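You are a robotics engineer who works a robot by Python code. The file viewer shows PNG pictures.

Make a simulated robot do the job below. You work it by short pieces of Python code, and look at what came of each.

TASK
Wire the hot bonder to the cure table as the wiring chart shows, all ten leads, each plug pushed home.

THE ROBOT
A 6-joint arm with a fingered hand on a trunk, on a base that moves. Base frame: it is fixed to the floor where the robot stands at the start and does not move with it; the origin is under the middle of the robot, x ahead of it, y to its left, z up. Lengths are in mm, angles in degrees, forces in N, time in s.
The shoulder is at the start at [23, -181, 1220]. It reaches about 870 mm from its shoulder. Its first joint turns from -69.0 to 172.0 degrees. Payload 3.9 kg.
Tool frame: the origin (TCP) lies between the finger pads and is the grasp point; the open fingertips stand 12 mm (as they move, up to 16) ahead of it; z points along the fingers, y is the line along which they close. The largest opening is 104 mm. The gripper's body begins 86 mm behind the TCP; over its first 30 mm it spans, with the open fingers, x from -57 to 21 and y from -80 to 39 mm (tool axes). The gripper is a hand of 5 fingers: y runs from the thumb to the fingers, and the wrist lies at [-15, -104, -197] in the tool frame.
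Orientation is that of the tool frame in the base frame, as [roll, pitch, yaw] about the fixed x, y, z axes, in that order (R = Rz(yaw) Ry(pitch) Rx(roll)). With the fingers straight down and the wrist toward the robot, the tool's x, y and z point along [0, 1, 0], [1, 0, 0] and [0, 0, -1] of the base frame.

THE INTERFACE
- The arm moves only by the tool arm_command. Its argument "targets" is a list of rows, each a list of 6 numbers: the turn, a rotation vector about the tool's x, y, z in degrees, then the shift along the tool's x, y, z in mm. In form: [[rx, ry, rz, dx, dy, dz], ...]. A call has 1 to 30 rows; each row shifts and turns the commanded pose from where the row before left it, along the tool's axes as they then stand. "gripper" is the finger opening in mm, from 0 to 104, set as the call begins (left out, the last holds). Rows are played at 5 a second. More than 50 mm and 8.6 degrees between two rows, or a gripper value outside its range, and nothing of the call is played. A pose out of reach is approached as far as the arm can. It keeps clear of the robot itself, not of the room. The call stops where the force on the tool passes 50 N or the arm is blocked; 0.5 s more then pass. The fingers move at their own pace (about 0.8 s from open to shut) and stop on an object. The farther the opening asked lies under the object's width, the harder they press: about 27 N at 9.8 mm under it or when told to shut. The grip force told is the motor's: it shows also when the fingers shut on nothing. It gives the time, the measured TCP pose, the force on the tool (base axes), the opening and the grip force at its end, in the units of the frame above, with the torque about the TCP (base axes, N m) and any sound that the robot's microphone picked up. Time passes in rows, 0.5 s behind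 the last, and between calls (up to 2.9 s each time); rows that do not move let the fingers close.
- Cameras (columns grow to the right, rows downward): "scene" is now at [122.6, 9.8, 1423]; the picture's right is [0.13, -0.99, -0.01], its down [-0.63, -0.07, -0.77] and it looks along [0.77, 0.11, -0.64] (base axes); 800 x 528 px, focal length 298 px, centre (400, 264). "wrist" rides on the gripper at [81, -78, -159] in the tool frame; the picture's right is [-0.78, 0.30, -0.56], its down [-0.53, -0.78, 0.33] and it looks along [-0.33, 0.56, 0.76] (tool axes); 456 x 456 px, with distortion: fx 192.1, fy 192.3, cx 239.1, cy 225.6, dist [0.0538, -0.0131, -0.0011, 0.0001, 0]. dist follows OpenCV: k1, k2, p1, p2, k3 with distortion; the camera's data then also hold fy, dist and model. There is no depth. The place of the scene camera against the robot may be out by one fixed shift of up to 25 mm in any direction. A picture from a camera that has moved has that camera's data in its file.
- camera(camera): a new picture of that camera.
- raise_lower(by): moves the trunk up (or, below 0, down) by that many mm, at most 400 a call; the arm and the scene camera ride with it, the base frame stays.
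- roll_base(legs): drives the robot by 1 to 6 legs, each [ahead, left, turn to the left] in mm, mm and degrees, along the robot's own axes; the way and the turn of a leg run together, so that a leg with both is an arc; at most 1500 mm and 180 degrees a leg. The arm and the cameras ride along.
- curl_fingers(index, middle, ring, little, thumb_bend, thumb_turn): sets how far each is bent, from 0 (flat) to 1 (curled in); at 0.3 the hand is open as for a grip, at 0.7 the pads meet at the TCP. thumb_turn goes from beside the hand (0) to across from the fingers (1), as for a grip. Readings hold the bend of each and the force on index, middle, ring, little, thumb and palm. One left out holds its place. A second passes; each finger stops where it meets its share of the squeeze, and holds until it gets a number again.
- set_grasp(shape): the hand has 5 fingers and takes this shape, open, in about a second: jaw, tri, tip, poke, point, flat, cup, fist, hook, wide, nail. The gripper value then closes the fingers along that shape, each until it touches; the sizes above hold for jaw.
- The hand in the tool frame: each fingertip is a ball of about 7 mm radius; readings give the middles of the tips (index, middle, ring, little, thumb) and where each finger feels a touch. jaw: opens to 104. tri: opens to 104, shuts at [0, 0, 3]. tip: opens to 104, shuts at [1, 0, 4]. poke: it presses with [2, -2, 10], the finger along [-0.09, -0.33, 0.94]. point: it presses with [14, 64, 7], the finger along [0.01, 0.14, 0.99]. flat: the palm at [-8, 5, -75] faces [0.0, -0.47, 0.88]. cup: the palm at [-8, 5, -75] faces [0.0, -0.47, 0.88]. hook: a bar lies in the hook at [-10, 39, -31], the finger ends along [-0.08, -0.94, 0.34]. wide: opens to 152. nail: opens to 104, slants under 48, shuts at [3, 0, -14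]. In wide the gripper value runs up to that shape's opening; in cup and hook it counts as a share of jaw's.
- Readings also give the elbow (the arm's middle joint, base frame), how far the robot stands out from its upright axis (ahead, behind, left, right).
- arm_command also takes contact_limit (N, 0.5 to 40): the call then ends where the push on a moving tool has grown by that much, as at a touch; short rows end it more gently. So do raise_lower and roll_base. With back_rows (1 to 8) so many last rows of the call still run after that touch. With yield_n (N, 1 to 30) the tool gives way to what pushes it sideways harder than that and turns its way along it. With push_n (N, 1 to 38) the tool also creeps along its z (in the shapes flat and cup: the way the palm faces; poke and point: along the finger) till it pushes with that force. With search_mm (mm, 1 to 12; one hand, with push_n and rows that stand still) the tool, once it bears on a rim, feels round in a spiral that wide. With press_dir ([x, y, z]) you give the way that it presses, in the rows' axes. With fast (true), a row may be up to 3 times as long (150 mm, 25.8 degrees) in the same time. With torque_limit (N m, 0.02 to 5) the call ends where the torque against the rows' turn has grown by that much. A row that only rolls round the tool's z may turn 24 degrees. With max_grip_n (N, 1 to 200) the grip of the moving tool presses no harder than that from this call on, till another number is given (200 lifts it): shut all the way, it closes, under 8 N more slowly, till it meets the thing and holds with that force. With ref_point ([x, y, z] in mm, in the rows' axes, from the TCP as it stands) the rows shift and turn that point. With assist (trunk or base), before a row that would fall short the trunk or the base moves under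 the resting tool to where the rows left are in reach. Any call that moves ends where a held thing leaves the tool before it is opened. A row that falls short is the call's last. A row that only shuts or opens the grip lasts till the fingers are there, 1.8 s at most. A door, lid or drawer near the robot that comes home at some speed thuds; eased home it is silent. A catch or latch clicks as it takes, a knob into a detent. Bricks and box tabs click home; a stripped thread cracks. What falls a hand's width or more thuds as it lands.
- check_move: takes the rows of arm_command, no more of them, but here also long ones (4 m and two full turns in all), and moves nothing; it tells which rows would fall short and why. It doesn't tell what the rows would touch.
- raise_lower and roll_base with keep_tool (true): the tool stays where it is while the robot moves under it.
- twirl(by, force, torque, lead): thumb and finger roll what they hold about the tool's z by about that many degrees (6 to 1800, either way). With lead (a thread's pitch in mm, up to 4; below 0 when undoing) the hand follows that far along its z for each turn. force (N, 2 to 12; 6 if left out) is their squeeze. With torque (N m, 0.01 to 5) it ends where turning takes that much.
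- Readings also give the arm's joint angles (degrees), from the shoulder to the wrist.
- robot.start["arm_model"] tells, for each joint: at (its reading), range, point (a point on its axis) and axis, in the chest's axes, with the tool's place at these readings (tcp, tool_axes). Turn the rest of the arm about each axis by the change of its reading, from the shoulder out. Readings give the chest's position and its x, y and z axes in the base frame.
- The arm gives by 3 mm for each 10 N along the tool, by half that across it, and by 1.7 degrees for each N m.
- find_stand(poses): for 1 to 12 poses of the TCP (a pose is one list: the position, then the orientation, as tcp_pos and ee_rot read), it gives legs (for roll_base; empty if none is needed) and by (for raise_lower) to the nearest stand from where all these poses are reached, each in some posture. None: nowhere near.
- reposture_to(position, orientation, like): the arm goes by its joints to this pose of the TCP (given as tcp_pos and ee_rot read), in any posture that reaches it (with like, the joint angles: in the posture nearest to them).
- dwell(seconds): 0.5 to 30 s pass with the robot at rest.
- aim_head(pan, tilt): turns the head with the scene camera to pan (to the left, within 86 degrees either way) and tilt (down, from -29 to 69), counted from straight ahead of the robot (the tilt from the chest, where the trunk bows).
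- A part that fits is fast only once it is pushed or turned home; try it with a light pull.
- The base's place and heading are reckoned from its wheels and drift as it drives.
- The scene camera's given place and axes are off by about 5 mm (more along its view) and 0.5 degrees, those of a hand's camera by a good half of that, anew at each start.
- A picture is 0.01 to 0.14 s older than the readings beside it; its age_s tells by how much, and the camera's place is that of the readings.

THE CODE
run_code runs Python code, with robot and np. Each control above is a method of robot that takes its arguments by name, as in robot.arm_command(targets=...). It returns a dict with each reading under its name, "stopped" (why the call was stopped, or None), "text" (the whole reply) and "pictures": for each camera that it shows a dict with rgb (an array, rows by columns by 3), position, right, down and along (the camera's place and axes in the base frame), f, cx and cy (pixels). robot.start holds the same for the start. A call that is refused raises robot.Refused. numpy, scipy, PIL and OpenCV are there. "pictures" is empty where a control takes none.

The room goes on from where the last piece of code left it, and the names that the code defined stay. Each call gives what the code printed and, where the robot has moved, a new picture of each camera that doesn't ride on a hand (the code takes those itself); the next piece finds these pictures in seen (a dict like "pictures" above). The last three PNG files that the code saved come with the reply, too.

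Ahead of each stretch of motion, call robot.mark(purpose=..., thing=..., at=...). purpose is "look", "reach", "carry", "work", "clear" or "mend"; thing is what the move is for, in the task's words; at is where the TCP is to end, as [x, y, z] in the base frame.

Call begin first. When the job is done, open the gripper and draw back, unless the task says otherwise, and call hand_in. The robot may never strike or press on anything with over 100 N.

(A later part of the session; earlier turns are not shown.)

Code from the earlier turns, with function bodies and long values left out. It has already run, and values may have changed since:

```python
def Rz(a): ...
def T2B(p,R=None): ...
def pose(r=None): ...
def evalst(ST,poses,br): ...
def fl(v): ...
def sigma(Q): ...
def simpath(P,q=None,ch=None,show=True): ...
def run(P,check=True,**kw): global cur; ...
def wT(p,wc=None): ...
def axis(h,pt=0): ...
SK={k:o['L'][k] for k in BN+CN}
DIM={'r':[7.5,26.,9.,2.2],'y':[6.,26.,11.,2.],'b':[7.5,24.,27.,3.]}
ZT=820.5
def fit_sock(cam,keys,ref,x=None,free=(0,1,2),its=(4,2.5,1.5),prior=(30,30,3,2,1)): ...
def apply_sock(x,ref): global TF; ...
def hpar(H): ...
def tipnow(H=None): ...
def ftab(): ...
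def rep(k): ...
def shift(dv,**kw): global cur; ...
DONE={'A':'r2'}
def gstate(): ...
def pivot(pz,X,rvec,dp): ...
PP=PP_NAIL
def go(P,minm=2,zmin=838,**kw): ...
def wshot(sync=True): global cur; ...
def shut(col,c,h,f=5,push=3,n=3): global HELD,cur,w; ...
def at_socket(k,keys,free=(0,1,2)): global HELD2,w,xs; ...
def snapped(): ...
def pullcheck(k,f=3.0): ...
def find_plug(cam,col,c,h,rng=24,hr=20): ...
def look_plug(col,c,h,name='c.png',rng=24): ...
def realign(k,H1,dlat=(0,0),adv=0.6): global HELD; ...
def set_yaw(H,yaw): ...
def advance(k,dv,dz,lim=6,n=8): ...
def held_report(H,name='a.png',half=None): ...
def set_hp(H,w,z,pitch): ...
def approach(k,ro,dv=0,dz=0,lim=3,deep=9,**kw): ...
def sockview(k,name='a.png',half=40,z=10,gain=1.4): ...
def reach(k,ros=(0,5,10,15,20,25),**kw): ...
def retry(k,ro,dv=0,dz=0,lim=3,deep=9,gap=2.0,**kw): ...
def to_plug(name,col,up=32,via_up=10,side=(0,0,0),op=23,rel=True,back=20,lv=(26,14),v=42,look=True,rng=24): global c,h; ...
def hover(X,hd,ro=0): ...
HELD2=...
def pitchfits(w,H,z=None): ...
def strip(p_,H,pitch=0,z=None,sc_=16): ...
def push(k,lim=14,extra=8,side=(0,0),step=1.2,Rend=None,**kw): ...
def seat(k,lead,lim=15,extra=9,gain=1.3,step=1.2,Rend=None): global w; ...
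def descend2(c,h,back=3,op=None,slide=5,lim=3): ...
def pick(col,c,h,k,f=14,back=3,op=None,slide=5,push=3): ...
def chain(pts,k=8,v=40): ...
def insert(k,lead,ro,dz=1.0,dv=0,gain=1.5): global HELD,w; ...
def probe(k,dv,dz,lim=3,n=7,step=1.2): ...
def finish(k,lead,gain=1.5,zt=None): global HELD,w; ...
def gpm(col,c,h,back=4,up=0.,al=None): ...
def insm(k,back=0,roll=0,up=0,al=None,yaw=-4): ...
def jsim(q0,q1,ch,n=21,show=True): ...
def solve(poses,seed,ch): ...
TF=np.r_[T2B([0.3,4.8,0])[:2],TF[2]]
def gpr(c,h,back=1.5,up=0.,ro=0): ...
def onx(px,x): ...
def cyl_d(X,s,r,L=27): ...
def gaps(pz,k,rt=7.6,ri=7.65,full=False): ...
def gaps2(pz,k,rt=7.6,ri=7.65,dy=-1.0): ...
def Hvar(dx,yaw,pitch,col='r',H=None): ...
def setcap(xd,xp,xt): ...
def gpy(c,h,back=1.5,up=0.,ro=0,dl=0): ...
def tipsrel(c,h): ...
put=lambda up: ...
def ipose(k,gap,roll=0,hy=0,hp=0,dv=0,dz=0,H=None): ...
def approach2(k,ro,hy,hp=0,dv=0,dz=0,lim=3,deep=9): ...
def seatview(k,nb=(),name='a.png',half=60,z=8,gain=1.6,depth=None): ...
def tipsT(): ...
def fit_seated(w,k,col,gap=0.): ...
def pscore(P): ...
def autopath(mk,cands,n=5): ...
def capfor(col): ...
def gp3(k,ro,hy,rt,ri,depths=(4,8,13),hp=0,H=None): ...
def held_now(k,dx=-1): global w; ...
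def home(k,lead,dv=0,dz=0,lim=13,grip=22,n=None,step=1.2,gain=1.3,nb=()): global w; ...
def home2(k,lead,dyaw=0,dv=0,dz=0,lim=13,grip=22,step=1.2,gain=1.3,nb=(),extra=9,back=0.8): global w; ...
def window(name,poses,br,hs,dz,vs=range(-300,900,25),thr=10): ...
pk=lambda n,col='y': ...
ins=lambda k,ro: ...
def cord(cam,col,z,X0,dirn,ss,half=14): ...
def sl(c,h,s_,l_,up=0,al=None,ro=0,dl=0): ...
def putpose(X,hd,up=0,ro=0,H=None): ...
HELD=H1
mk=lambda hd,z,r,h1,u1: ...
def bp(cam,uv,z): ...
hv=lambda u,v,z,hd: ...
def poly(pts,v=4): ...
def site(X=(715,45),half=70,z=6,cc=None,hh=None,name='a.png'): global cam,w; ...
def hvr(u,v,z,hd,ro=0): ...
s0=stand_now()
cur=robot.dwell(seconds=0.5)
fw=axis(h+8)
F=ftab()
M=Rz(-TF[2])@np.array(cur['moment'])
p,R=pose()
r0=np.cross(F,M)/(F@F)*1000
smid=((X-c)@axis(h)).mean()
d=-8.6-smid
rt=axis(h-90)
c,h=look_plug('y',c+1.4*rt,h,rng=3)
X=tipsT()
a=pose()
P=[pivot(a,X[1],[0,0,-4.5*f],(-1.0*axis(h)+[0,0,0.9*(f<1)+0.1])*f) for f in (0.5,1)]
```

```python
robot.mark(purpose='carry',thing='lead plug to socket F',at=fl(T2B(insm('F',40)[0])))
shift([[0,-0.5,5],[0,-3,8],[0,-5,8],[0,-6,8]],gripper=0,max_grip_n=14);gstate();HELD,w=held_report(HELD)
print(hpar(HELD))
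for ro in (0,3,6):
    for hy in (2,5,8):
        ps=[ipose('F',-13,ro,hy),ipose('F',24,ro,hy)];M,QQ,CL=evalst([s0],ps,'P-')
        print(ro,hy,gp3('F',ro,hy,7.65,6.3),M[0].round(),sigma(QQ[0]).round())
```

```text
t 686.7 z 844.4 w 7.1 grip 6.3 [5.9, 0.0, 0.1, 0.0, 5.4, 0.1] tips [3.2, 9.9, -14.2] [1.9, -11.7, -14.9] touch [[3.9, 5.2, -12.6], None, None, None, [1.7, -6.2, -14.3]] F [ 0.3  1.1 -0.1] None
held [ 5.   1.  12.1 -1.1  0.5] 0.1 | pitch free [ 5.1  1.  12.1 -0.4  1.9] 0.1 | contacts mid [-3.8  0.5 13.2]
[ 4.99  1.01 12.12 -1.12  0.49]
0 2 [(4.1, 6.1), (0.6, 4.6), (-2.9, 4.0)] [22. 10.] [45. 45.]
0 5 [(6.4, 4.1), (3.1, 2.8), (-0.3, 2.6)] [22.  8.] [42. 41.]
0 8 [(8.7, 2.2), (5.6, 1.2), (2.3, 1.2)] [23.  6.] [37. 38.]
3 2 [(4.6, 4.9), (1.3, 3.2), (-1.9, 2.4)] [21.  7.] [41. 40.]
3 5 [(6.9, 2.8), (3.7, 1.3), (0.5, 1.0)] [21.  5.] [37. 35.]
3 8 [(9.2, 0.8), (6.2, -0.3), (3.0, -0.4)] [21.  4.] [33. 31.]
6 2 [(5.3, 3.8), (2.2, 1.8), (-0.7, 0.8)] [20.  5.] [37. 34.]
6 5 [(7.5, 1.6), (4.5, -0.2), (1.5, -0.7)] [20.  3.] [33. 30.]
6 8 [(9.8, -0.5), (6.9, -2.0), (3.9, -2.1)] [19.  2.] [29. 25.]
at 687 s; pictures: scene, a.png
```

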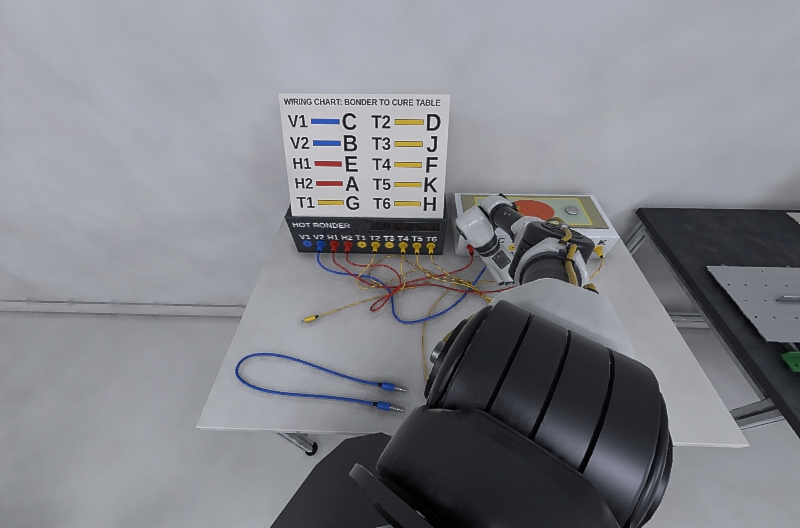

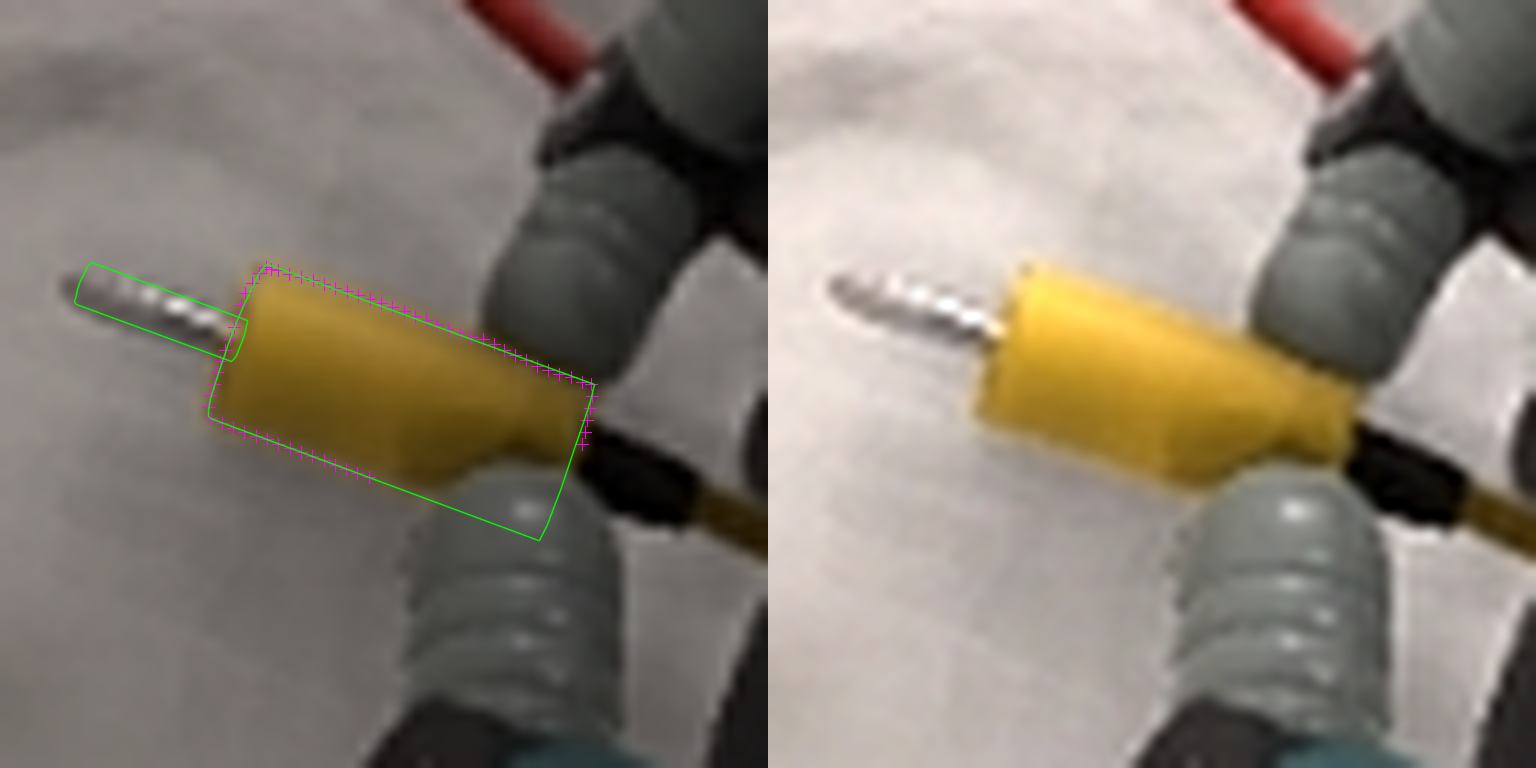

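```python
for X in [(775,-60,58),(780,-90,62),(775,-125,60),(780,-150,58),(790,-165,58),(795,-140,52)]:
    row=[]
    for hd in (-45,-35,-25,-15,-5):
        M,QQ,CL=evalst([s0],[hover([X[0],X[1],ZT+X[2]],hd)],'P-');row.append(f'h{hd}: {M[0,0]:.0f}/{sigma(QQ[0])[0]:.0f}')
    print(X,' | '.join(row))
```

```text
(775, -60, 58) h-45: 23/42 | h-35: 32/45 | h-25: 29/43 | h-15: 17/36 | h-5: 4/22
(780, -90, 62) h-45: 18/38 | h-35: 28/42 | h-25: 25/39 | h-15: 12/32 | h-5: -4/12
(775, -125, 60) h-45: 14/34 | h-35: 24/40 | h-25: 20/38 | h-15: 8/32 | h-5: -6/20
(780, -150, 58) h-45: 4/26 | h-35: 17/38 | h-25: 23/41 | h-15: 11/39 | h-5: 1/36
(790, -165, 58) h-45: -99/0 | h-35: 9/32 | h-25: 19/40 | h-15: 17/42 | h-5: 7/42
(795, -140, 52) h-45: -15/0 | h-35: 11/34 | h-25: 21/42 | h-15: 22/45 | h-5: 12/45
at 687 s; pictures: none, as the robot has not moved
```

```python
ROLL=4
P=chain([pose(),hv(775,-55,58,-43),hv(782,-98,63,-33),hv(790,-160,59,-24),hv(794,-142,53,-9),ipose('F',24,ROLL,2.5,dz=0.5)],k=5,v=26)
print([np.round(p+R@PP-[0,0,ZT]).tolist() for p,R in P])
if go(P,gripper=0,max_grip_n=18):
    gstate();at_socket('F',['F','D','J'])
```

```text
[[768.0, -32.0, 44.0], [774.0, -50.0, 55.0], [778.0, -74.0, 60.0], [782.0, -98.0, 62.0], [785.0, -122.0, 61.0], [788.0, -146.0, 60.0], [791.0, -154.0, 57.0], [793.0, -145.0, 54.0], [795.0, -136.0, 50.0], [796.0, -130.0, 48.0], [797.0, -127.0, 46.0]]
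{'n': 11, 'err': np.float64(0.0), 'margin': [6.0, 69.0, 37.0, 23.0, 26.0, 143.0], 'clear': 47, 'sigma': 36, 'step': 9, 'zmin': 850, 'qend': [-60.0, 78.0, 52.0, -121.0, 29.0, -27.0]}
t 690.0 z 853.2 w 6.4 grip 8.2 [6.5, 0.1, 0.0, 0.0, 5.7, 0.0] tips [3.7, 9.6, -13.4] [1.8, -11.8, -15.6] touch [[2.8, 5.1, -10.8], None, None, None, [1.3, -7.4, -11.3]] F [0.5 0.9 0.2] None
held [ 5.2  1.7 12.1 -1.9  0.5] 0.13 | pitch free [ 5.3  1.7 12.1 -1.3  1.4] 0.16 | contacts mid [-3.4  1.2 10.7]
sock [-1.04 -3.51  0.15  0.    0.  ] {'F': 66, 'D': 109, 'J': 46} 0.14
at 690 s; pictures: scene, a.png, b.png
```

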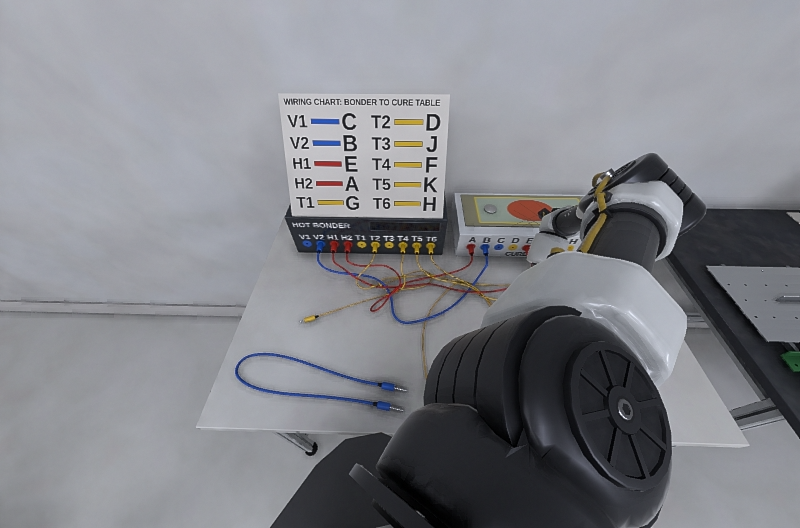

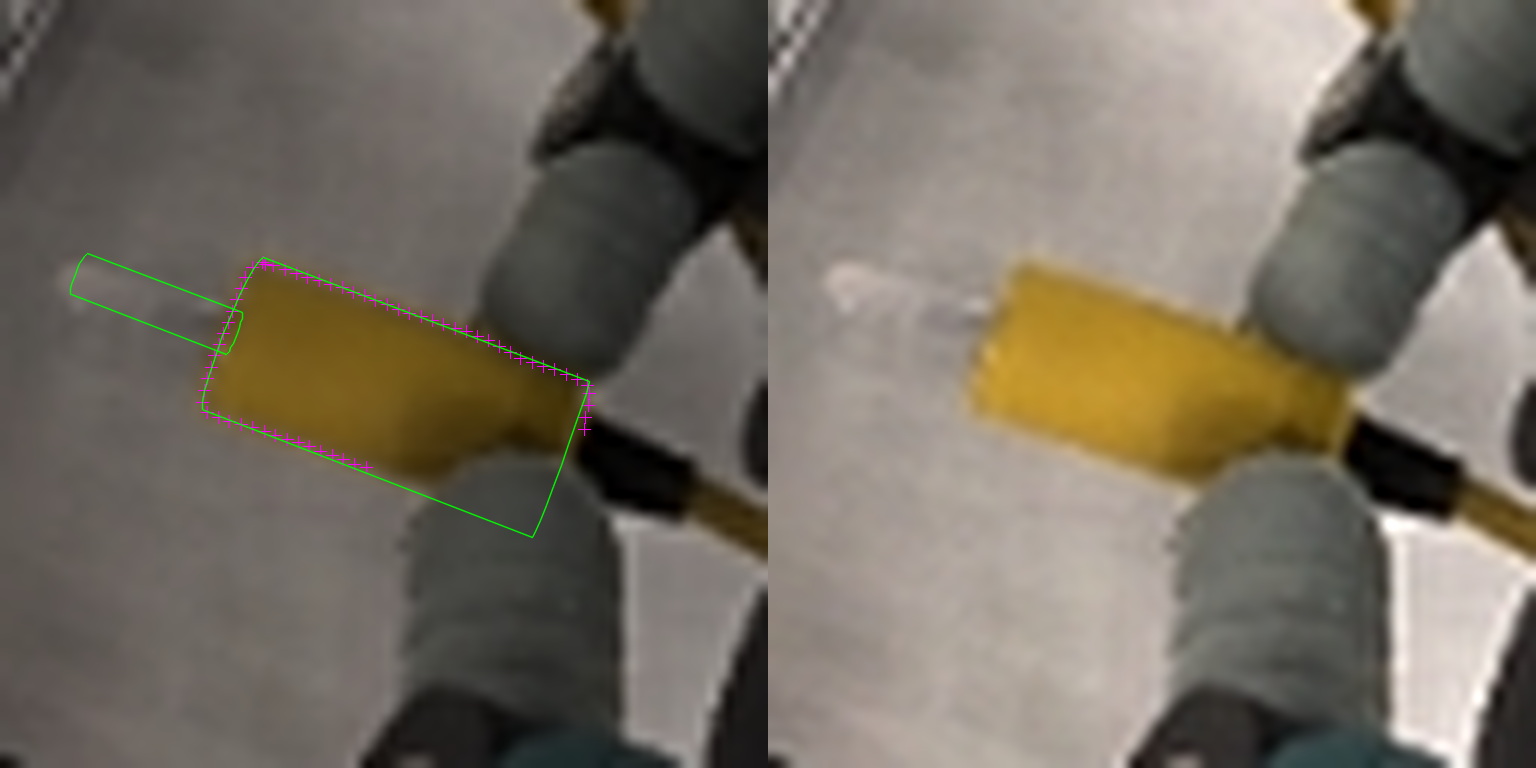

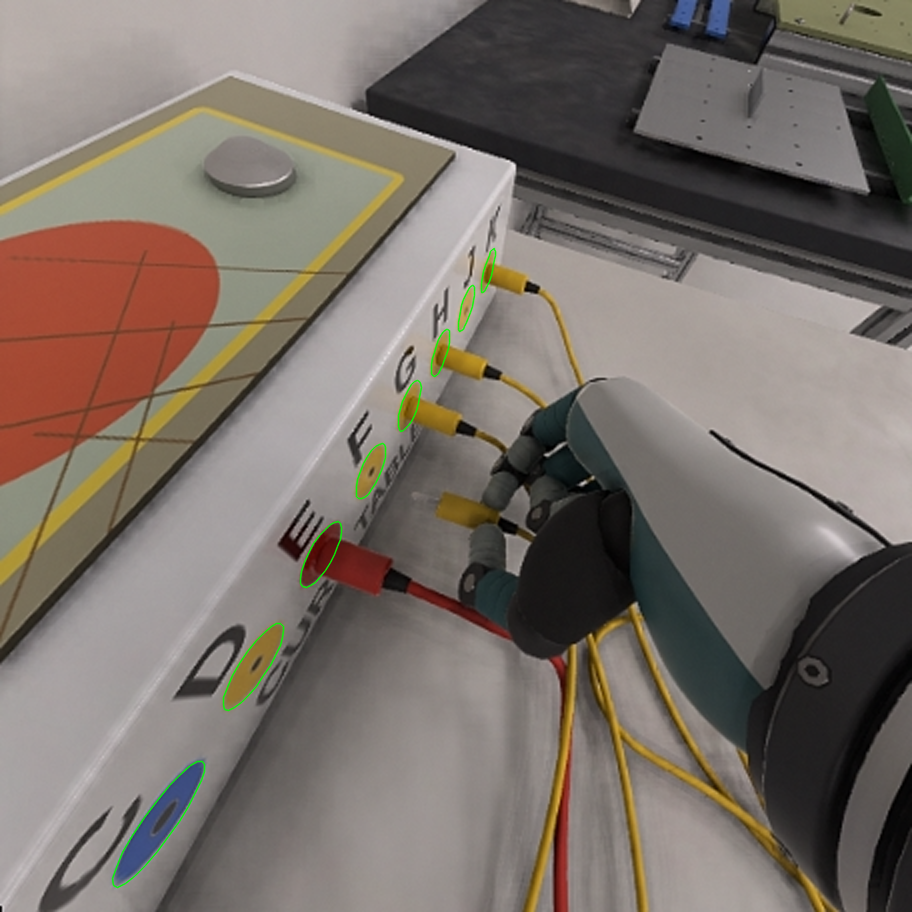

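```python
HELD=set_hp(HELD2,w,12.1,1.2);print(gp3('F',6,3,7.65,6.3))
ROLL=6
approach2('F',ROLL,3,hp=1.2,dz=0.4,deep=9);w=sockview('F','b.png',gain=1.4)
```

```text
held [ 5.3  1.7 12.1 -1.4  1.2]
[(6.1, 3.2), (2.9, 1.2), (-0.2, 0.2)]
STOP stopped in row 10: the force on the tool changed by as much as was asked; the commanded pose now lies on the row's line, as far along as the tool got
tip-socket [4.4 1.4 0.6] F [-0.1 -0.1 -0.5] w 6.1 touch [[6.2, 5.0, -9.6], [1.2, -6.6, -12.0]] ["stopped in row 10: the force on the tool changed by as much as was asked; the commanded pose now lies on the row's line, as far along as the tool got"]
tip-socket (picture) [3.1 1.  1.3]
at 693 s; pictures: scene, b.png
```

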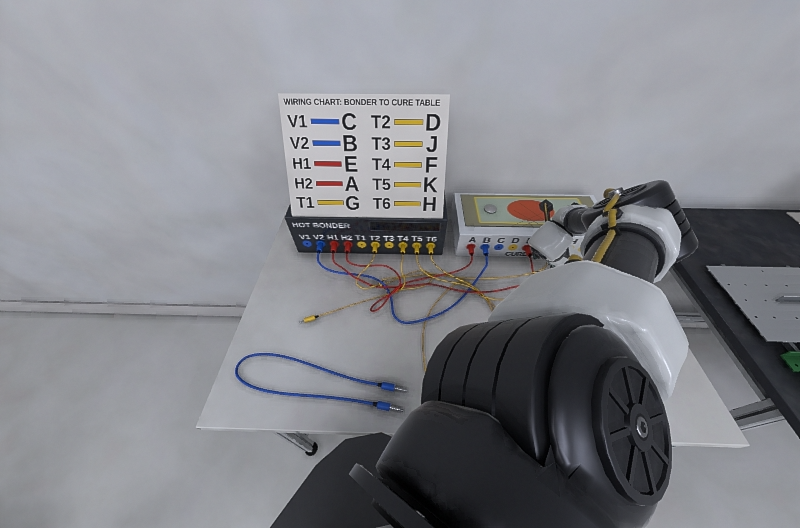

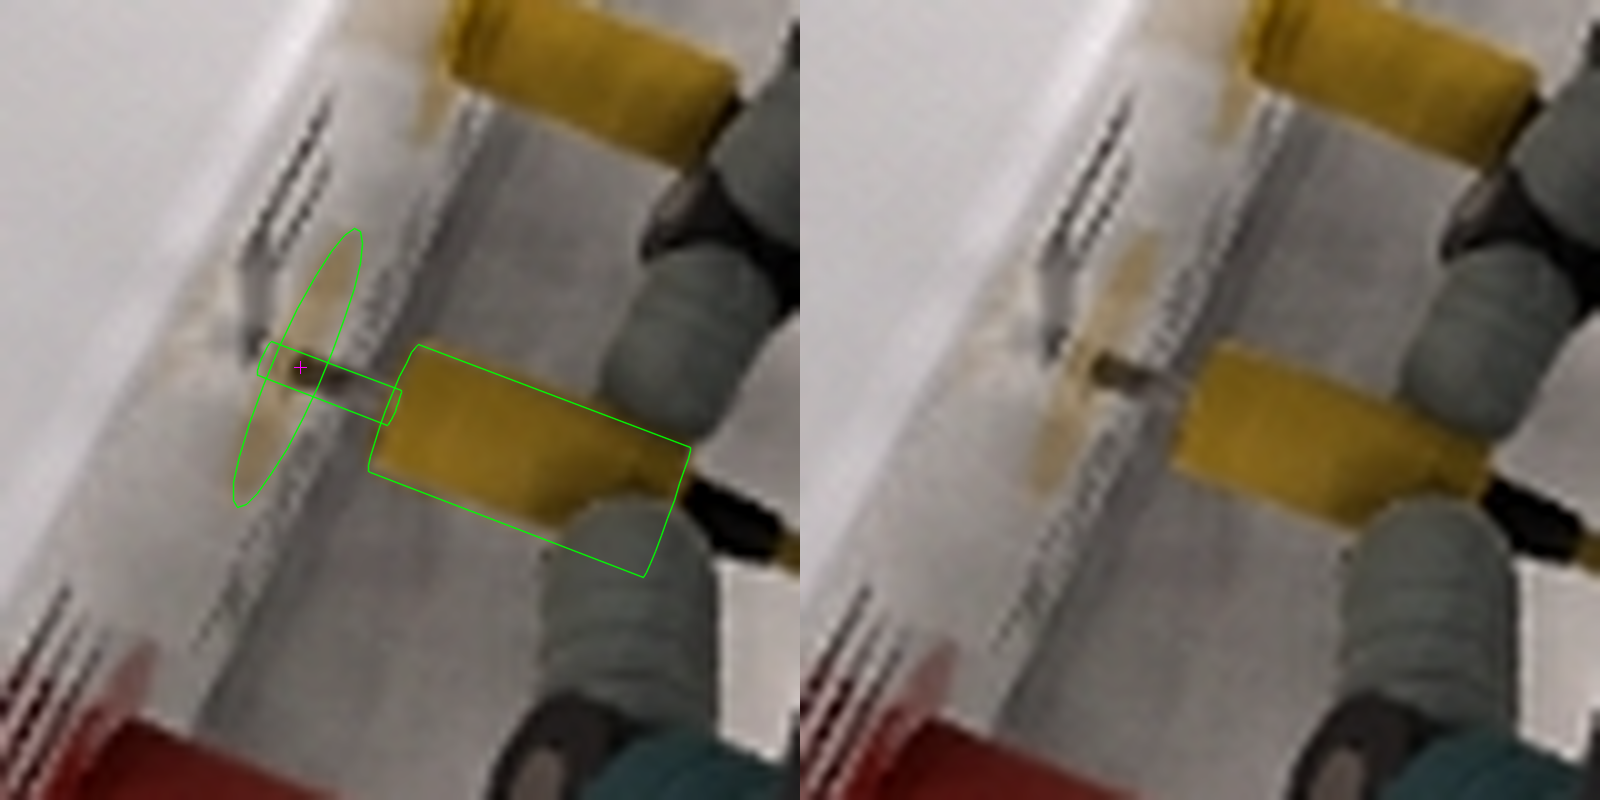

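```python
H1,yaw=held_now('F',dx=-0.5)
HELD=H1
print(home2('F','yb',dyaw=-0.5,dv=-0.4,dz=-0.5,lim=12,grip=22,nb=[('E','r'),('G','y')],back=0))
gstate()
```

```text
held [ 5.1  1.3 12.1 -2.5  1.2] 0.09 tip [3.  0.1 1.2] world yaw 0.7 F [-0.1 -0.1 -0.5]
STOP stopped in row 11: the force on the tool changed by as much as was asked; the commanded pose now lies on the row's line, as far along as the tool got
tip-socket [ 7.  -0.6  0.6] F [-4.3  2.4  0.4] w 5.1 touch [[5.9, 5.9, -9.1], [4.1, -7.2, -9.5]] ["stopped in row 11: the force on the tool changed by as much as was asked; the commanded pose now lies on the row's line, as far along as the tool got"]
False
t 695.5 z 853.7 w 5.1 grip 22.1 [23.1, 0.1, 0.0, 0.0, 20.4, 0.1] tips [3.8, 8.7, -12.7] [0.7, -12.6, -15.0] touch [[5.9, 5.9, -9.1], None, None, None, [4.1, -7.2, -9.5]] F [-4.3  2.4  0.4] stopped in row 11: the force on the tool changed by as much as was asked; the commanded pose now lies on the row's line, as far along as the tool got
at 695 s; pictures: scene, a.png
```

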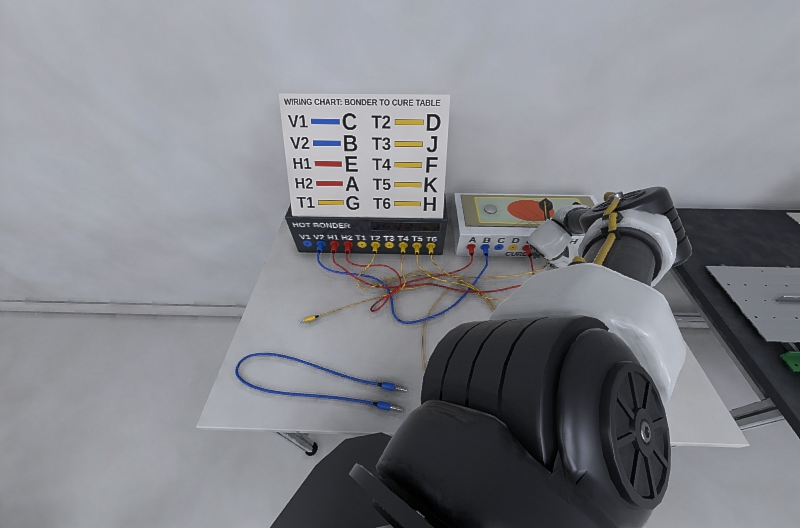

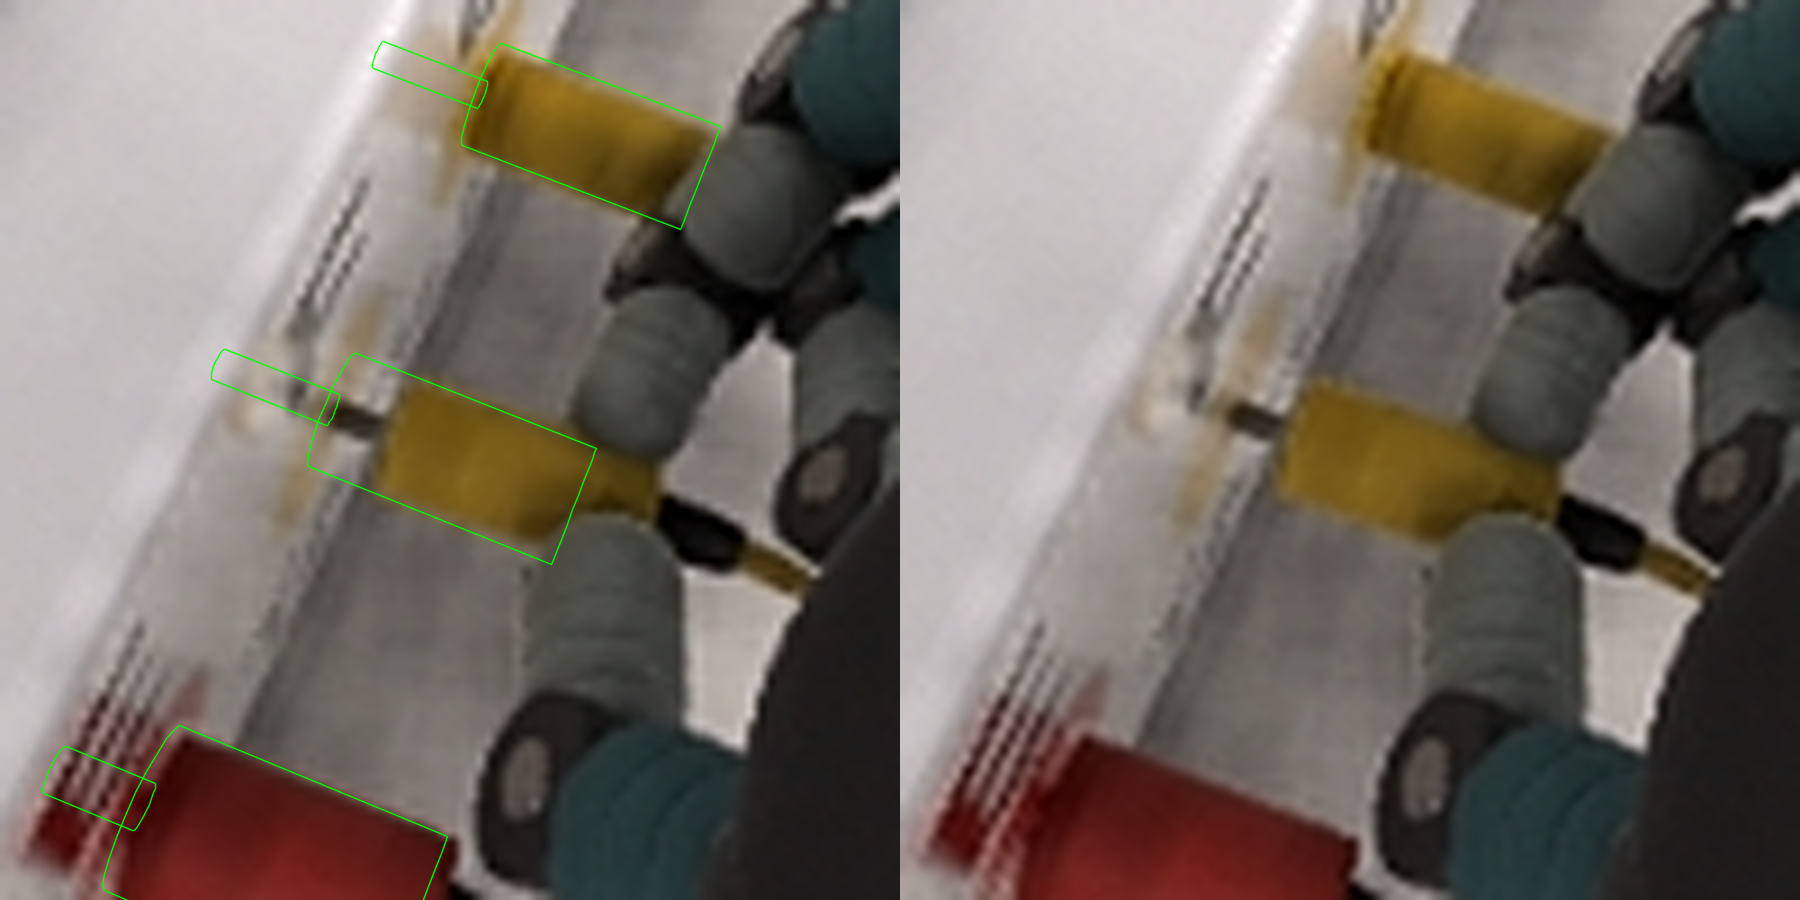

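```python
H1,yaw=held_now('F',dx=-1)
print(Rz(-TF[2])@np.array(cur['moment']))
```

```text
held [ 4.5  1.9 12.1 -1.6  1.2] 0.13 tip [5.6 0.4 1.2] world yaw 0.8 F [-4.3  2.4  0.4]
[-0.07 -0.03 -0.12]
at 695 s; pictures: none, as the robot has not moved
```

```python
HELD=H1
def contact():
    F=ftab();M=Rz(-TF[2])@np.array(cur['moment']);p,R=pose();r0=np.cross(F,M)/(F@F)*1000;d=F/np.linalg.norm(F)
    return F.round(1),[(p+r0+d*t).round().tolist() for t in (-20,0,20)]
def home3(k,lead,droll=0,dyaw=0,dv=0,dz=0,lim=13,grip=22,step=1.2,gain=1.3,nb=(),extra=9,back=0.8):
    global w
    a=pose();X=SK[k].copy();rem=DIM[HELD['col']][2]-(tipnow()-SK[k])[0]
    P=[pivot(a,X,[droll*f,0,dyaw*f],[-back*f,dv*f,dz*f]) for f in (0.33,0.67,1)];P+=[(P[-1][0]+[step*i,0,0],P[-1][1]) for i in range(1,int(np.ceil((rem+extra)/step))+1)]
    Q,inf=simpath(P,show=False);assert min(inf['margin'])>1 and inf['err']<0.6 and inf['clear']>-4,inf
    run(P,contact_limit=lim,gripper=0,max_grip_n=grip);rep(k);sn=snapped();print('contact',contact())
    if sn:
        ok=pullcheck(k,2.3);print('holds',ok)
        if ok: DONE[k]=lead
    w=seatview(k,nb,half=50,z=9,gain=gain);return sn
print(contact())
print(home3('F','yb',droll=-6,dyaw=1.5,dv=0.7,dz=-0.3,lim=13,grip=22,nb=[('E','r'),('G','y')],back=1.5));gstate()
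```

```text
(array([-4.3,  2.4,  0.4]), [[838.0, -158.0, 865.0], [820.0, -148.0, 867.0], [803.0, -139.0, 868.0]])
STOP stopped in row 11: the force on the tool changed by as much as was asked; the commanded pose now lies on the row's line, as far along as the tool got
tip-socket [7.8 1.5 0. ] F [-2.7  1.5  2.1] w 5.5 touch [[4.8, 4.4, -9.3], [3.2, -7.1, -11.6]] ["stopped in row 11: the force on the tool changed by as much as was asked; the commanded pose now lies on the row's line, as far along as the tool got"]
contact (array([-2.7,  1.5,  2.1]), [[850.0, -148.0, 852.0], [835.0, -140.0, 864.0], [821.0, -132.0, 875.0]])
False
t 698.2 z 853.0 w 5.5 grip 21.6 [19.8, 0.0, 0.1, 0.0, 21.1, 0.1] tips [4.4, 8.5, -14.5] [1.7, -11.8, -14.9] touch [[4.8, 4.4, -9.3], None, None, None, [3.2, -7.1, -11.6]] F [-2.7  1.5  2.1] stopped in row 11: the force on the tool changed by as much as was asked; the commanded pose now lies on the row's line, as far along as the tool got
at 698 s; pictures: scene, a.png
```

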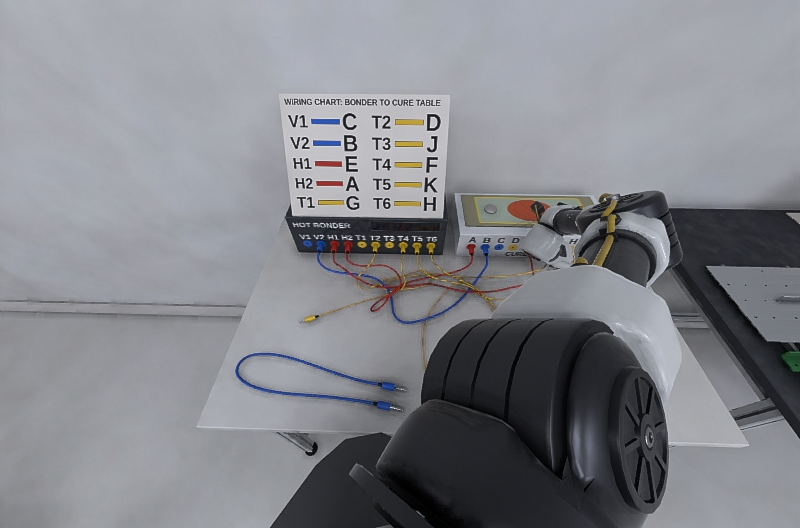

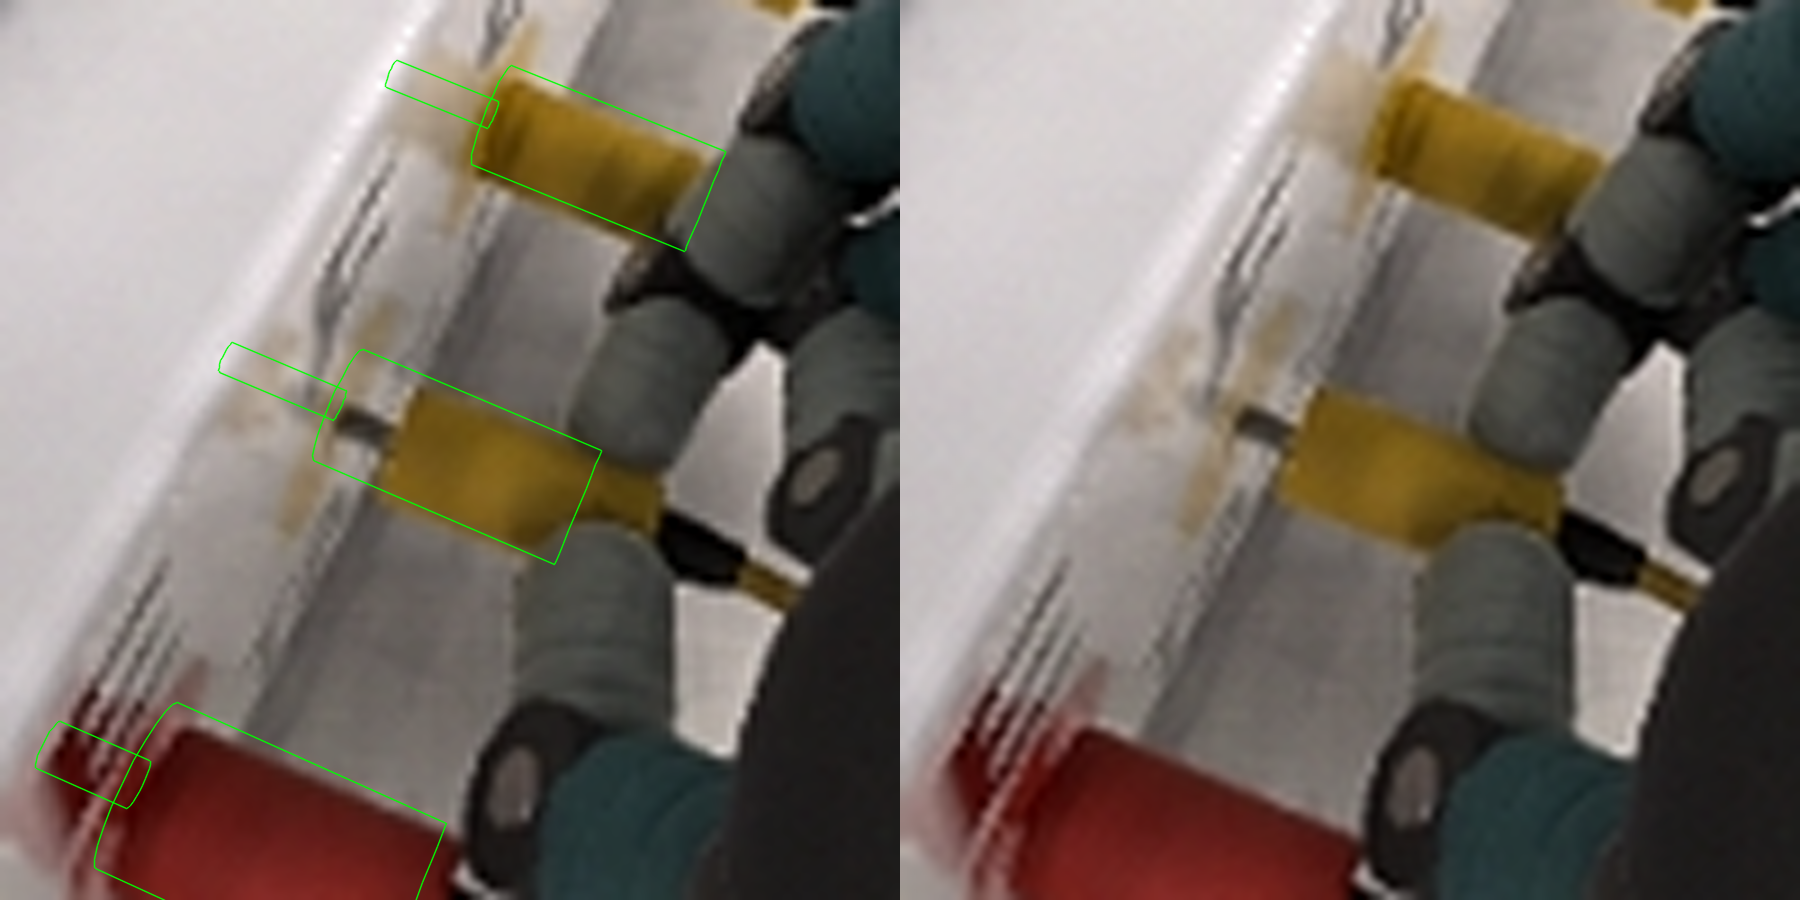

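```python
w=wshot();print(fit_sock(wT(w),['F','D','J'],'F',its=(3,2,1.5)))
print(fit_seated(w,'F','y'),fit_seated(w,'G','y'),fit_seated(w,'E','r'))
print(tipsT()-SK['F']);H1,yaw=held_now('F',dx=-0.5)
```

```text
(array([-0.51,  1.63,  0.11,  0.  ,  0.  ]), {'F': 61, 'D': 107, 'J': 41}, 0.13160856596294934)
F centre [-11.4   1.   -0. ] yaw,pitch [1.5 0. ] 0.07
G centre [-12.1   1.6  -0. ] yaw,pitch [0.4 0. ] 0.13
E centre [-16.3   1.2   0.1] yaw,pitch [1.4 0. ] 0.09
(array([ 845.66, -123.92,  864.77]), array([1.  , 0.03, 0.  ])) (array([ 844.99, -165.35,  864.78]), array([1.  , 0.01, 0.  ])) (array([840.82, -81.71, 864.85]), array([1.  , 0.02, 0.  ]))
[[-26.59  -9.54   3.12]
 [-30.56  10.53   2.3 ]]
held [ 3.4  1.6 12.1 -3.4  1.2] 0.08 tip [5.5 1.2 0.4] world yaw 0.5 F [-2.7  1.5  2.1]
at 698 s; pictures: none, as the robot has not moved
```

```python
apply_sock(np.array([-0.5,1.3,0.0]),'F')
robot.mark(purpose='work',thing='plug into socket F',at=fl(T2B(pose()[0]+[-5,0,-2])))
shift([[-1.2,0.4,0.6]]);shift([[0,0,0]],gripper=16)
a=pose();X=tipsT().mean(0);print(X-SK['F'])
tgt=SK['F']+[-40.5,0,0];d=tgt-X;d[1]=np.clip(d[1]+0.0,-1,1)
P=[pivot(a,X,[2*f,0,-6*f],d*np.array([f,f,f*f])) for f in (0.33,0.67,1)]
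go(P,contact_limit=4);print(tipsT()-SK['F']);gstate();w=seatview('F',[('E','r'),('G','y')],half=50,z=9,gain=1.3,depth=6)
```

```text
[-26.74  -0.54   5.23]
{'n': 3, 'err': np.float64(0.0), 'margin': [20.0, 74.0, 42.0, 40.0, 77.0, 131.0], 'clear': 53, 'sigma': 42, 'step': 2, 'zmin': 850, 'qend': [-45.0, 73.0, 45.0, -123.0, 38.0, -39.0]}
[[-40.15 -17.96  -2.5 ]
 [-41.11  12.63  -0.75]]
t 701.3 z 849.9 w 16.5 grip 0.1 [0.0, 0.0, 0.0, 0.0, 0.0, 0.1] tips [3.3, 16.3, -12.9] [2.0, -14.3, -14.3] touch None F [0.4 0.2 1. ] None
at 701 s; pictures: scene, a.png
```

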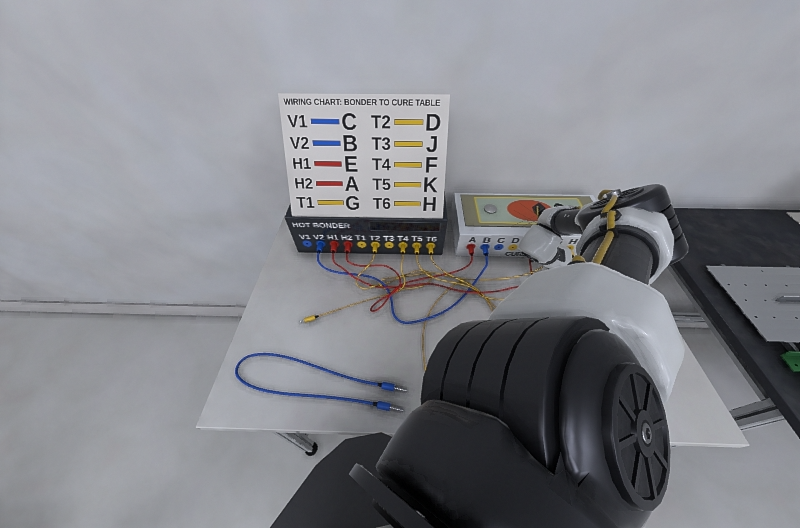

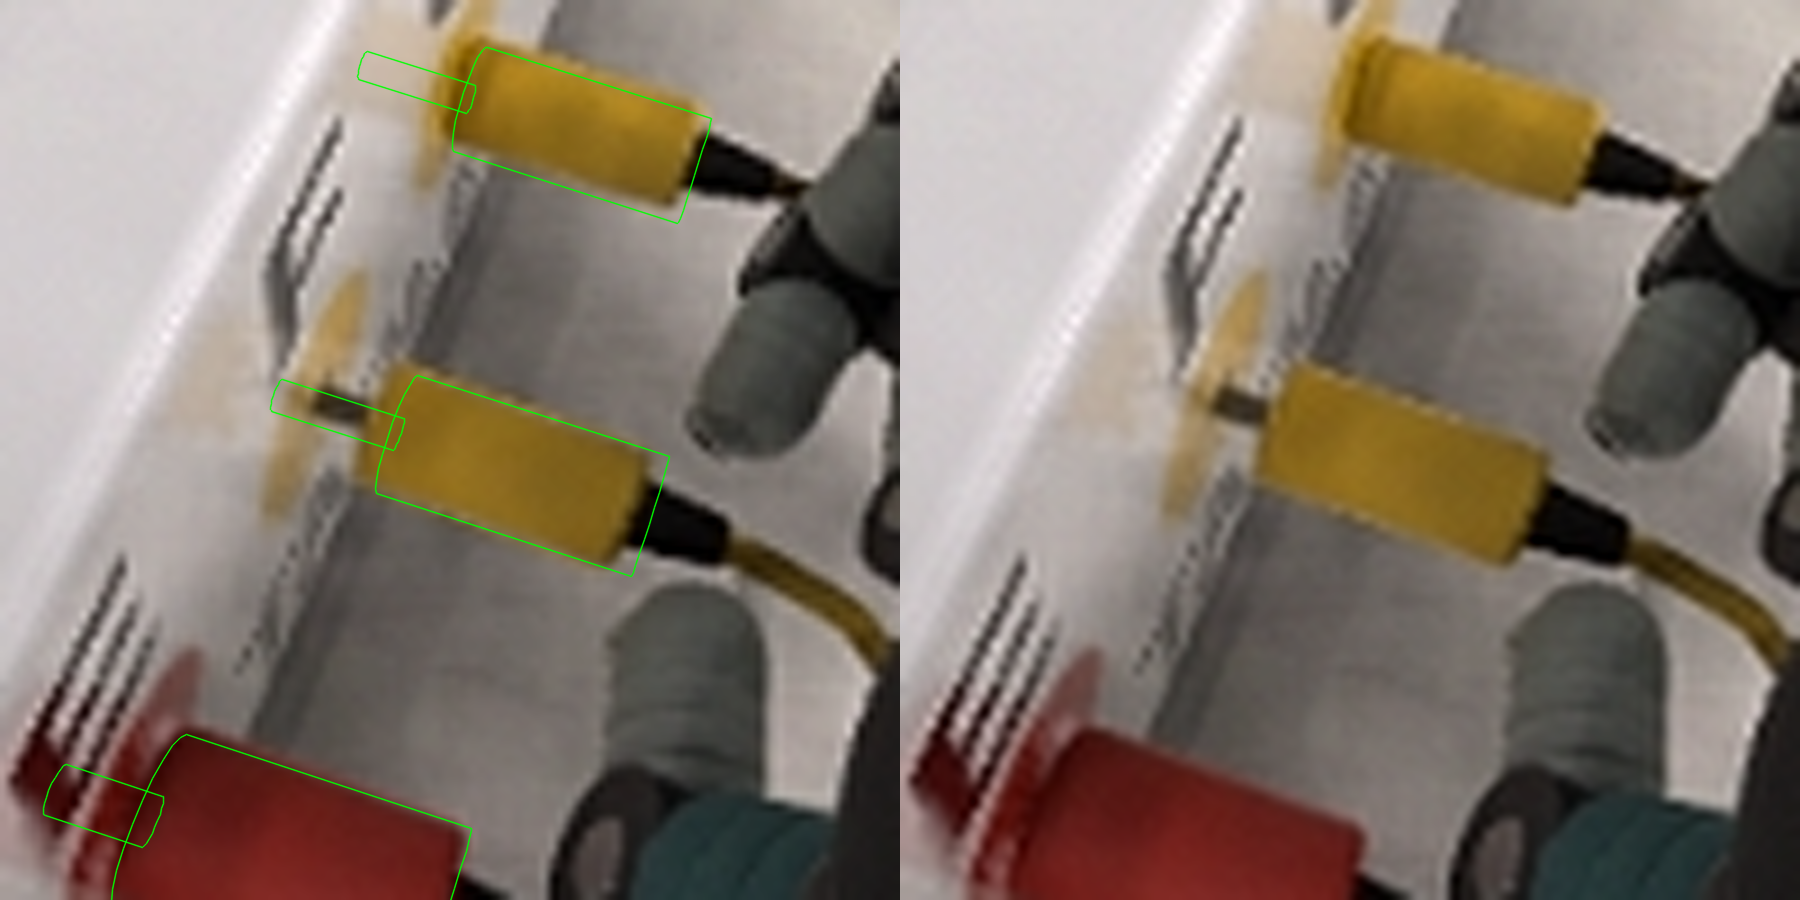

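```python
shift([[0.8,1.4,1.0]]);shift([[0,0,0]]*3,gripper=0,max_grip_n=4);gstate();print(tipsT()-SK['F'])
w=seatview('F',[('E','r'),('G','y')],half=50,z=9,gain=1.3,depth=6)
```

```text
t 703.7 z 848.2 w 3.4 grip 3.4 [1.8, 0.1, 0.0, 0.0, 1.6, 0.1] tips [3.5, 5.8, -14.1] [2.4, -10.1, -15.6] touch [[5.7, 1.1, -14.1], None, None, None, [2.5, -4.8, -15.4]] F [-0.  -0.3 -0.1] None
[[-40.8   -3.97  -2.66]
 [-42.03  11.93  -1.25]]
at 704 s; pictures: scene, a.png
```

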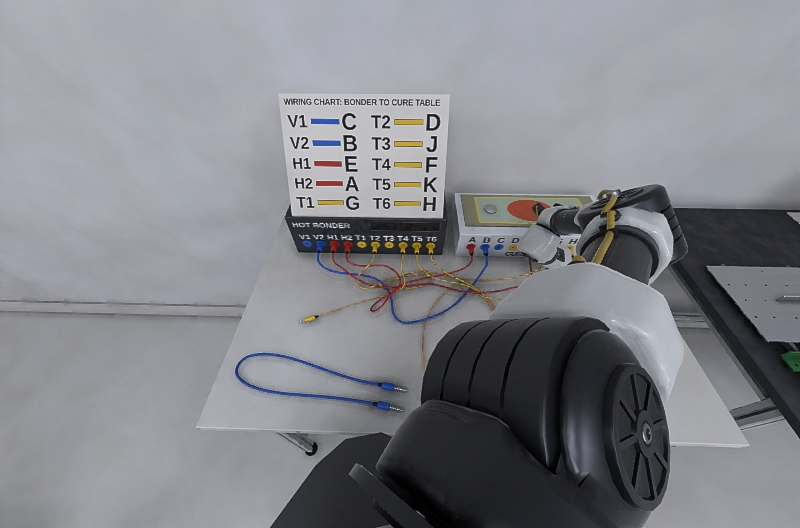

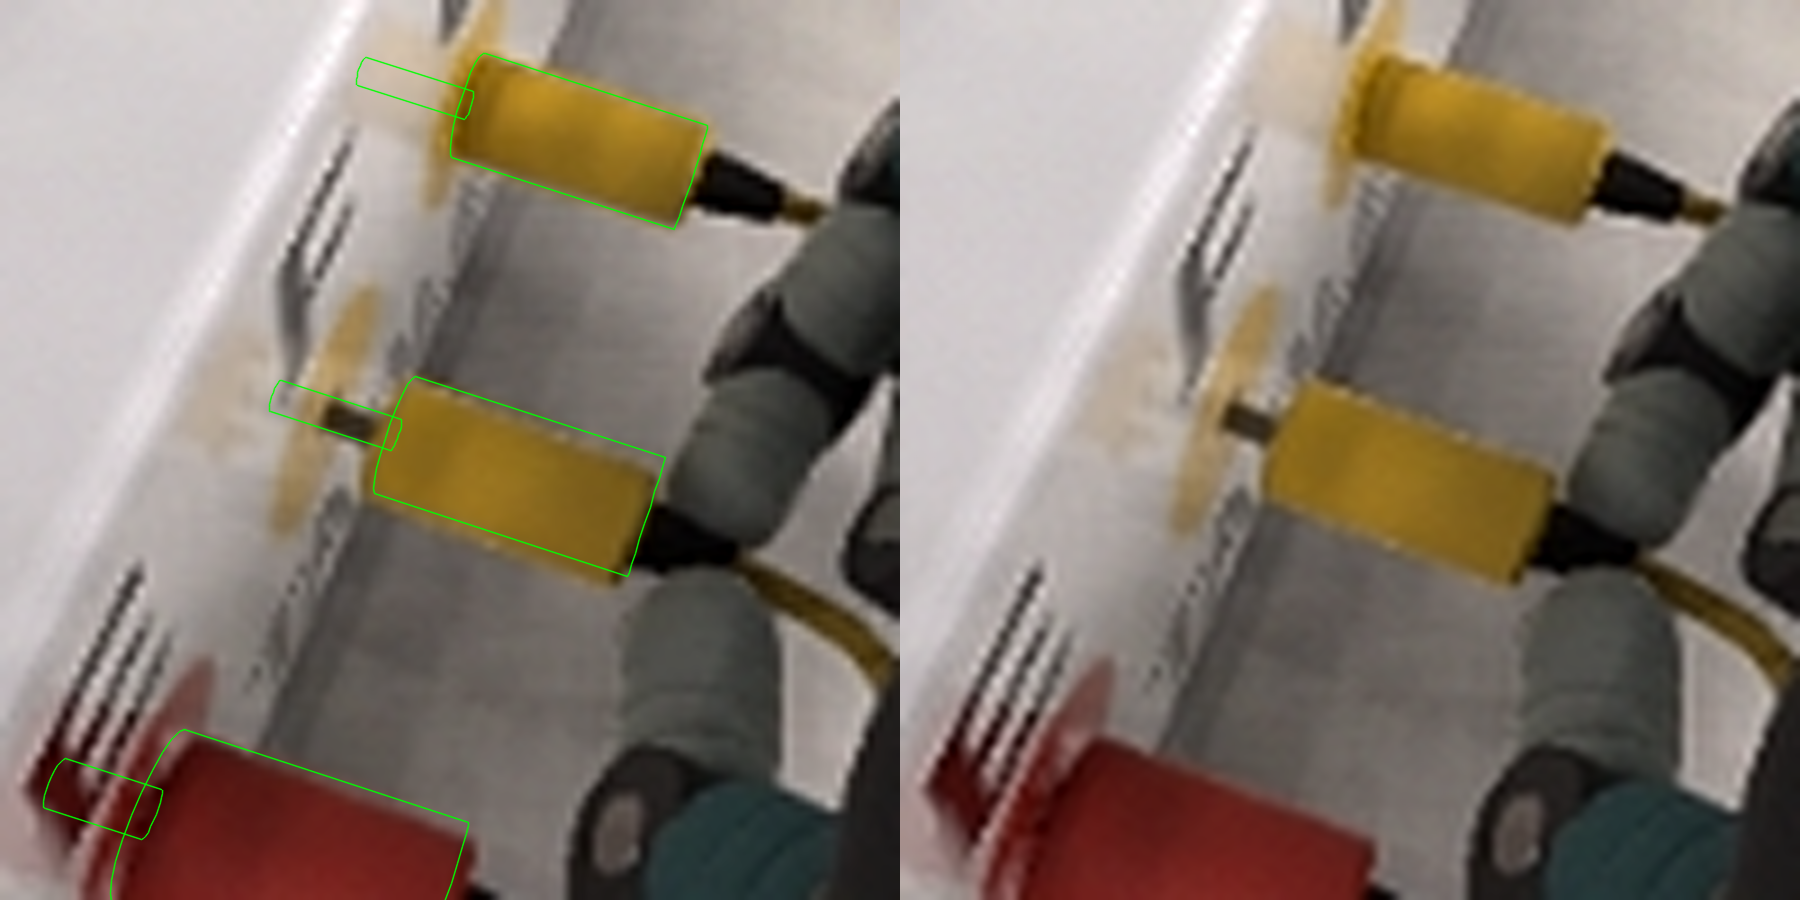

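```python
shift([[0.8,-0.5,0.6],[1.2,-0.4,0.6]]+[[1.2,0,0]]*15,contact_limit=15,gripper=0,max_grip_n=10);gstate();sn=snapped();print('snap',sn,tipsT()-SK['F'],contact())
w=seatview('F',[('E','r'),('G','y')],half=50,z=9,gain=1.3)
```

```text
t 706.7 z 849.9 w 1.0 grip 9.6 [9.3, 0.1, 0.0, 0.0, 8.1, 0.0] tips [3.5, 5.8, -14.1] [0.6, -9.8, -16.2] touch [[4.5, 1.6, -14.3], None, None, None, [2.1, -3.6, -16.3]] F [-5.5 -0.2  0.5] stopped in row 13: the force on the tool changed by as much as was asked; the commanded pose now lies on the row's line, as far along as the tool got
snap False [[-34.84  -8.69  -0.98]
 [-37.88   6.98   0.12]] (array([-5.5, -0.2,  0.5]), [[847.0, -132.0, 865.0], [828.0, -133.0, 867.0], [808.0, -133.0, 869.0]])
at 707 s; pictures: scene, a.png
```

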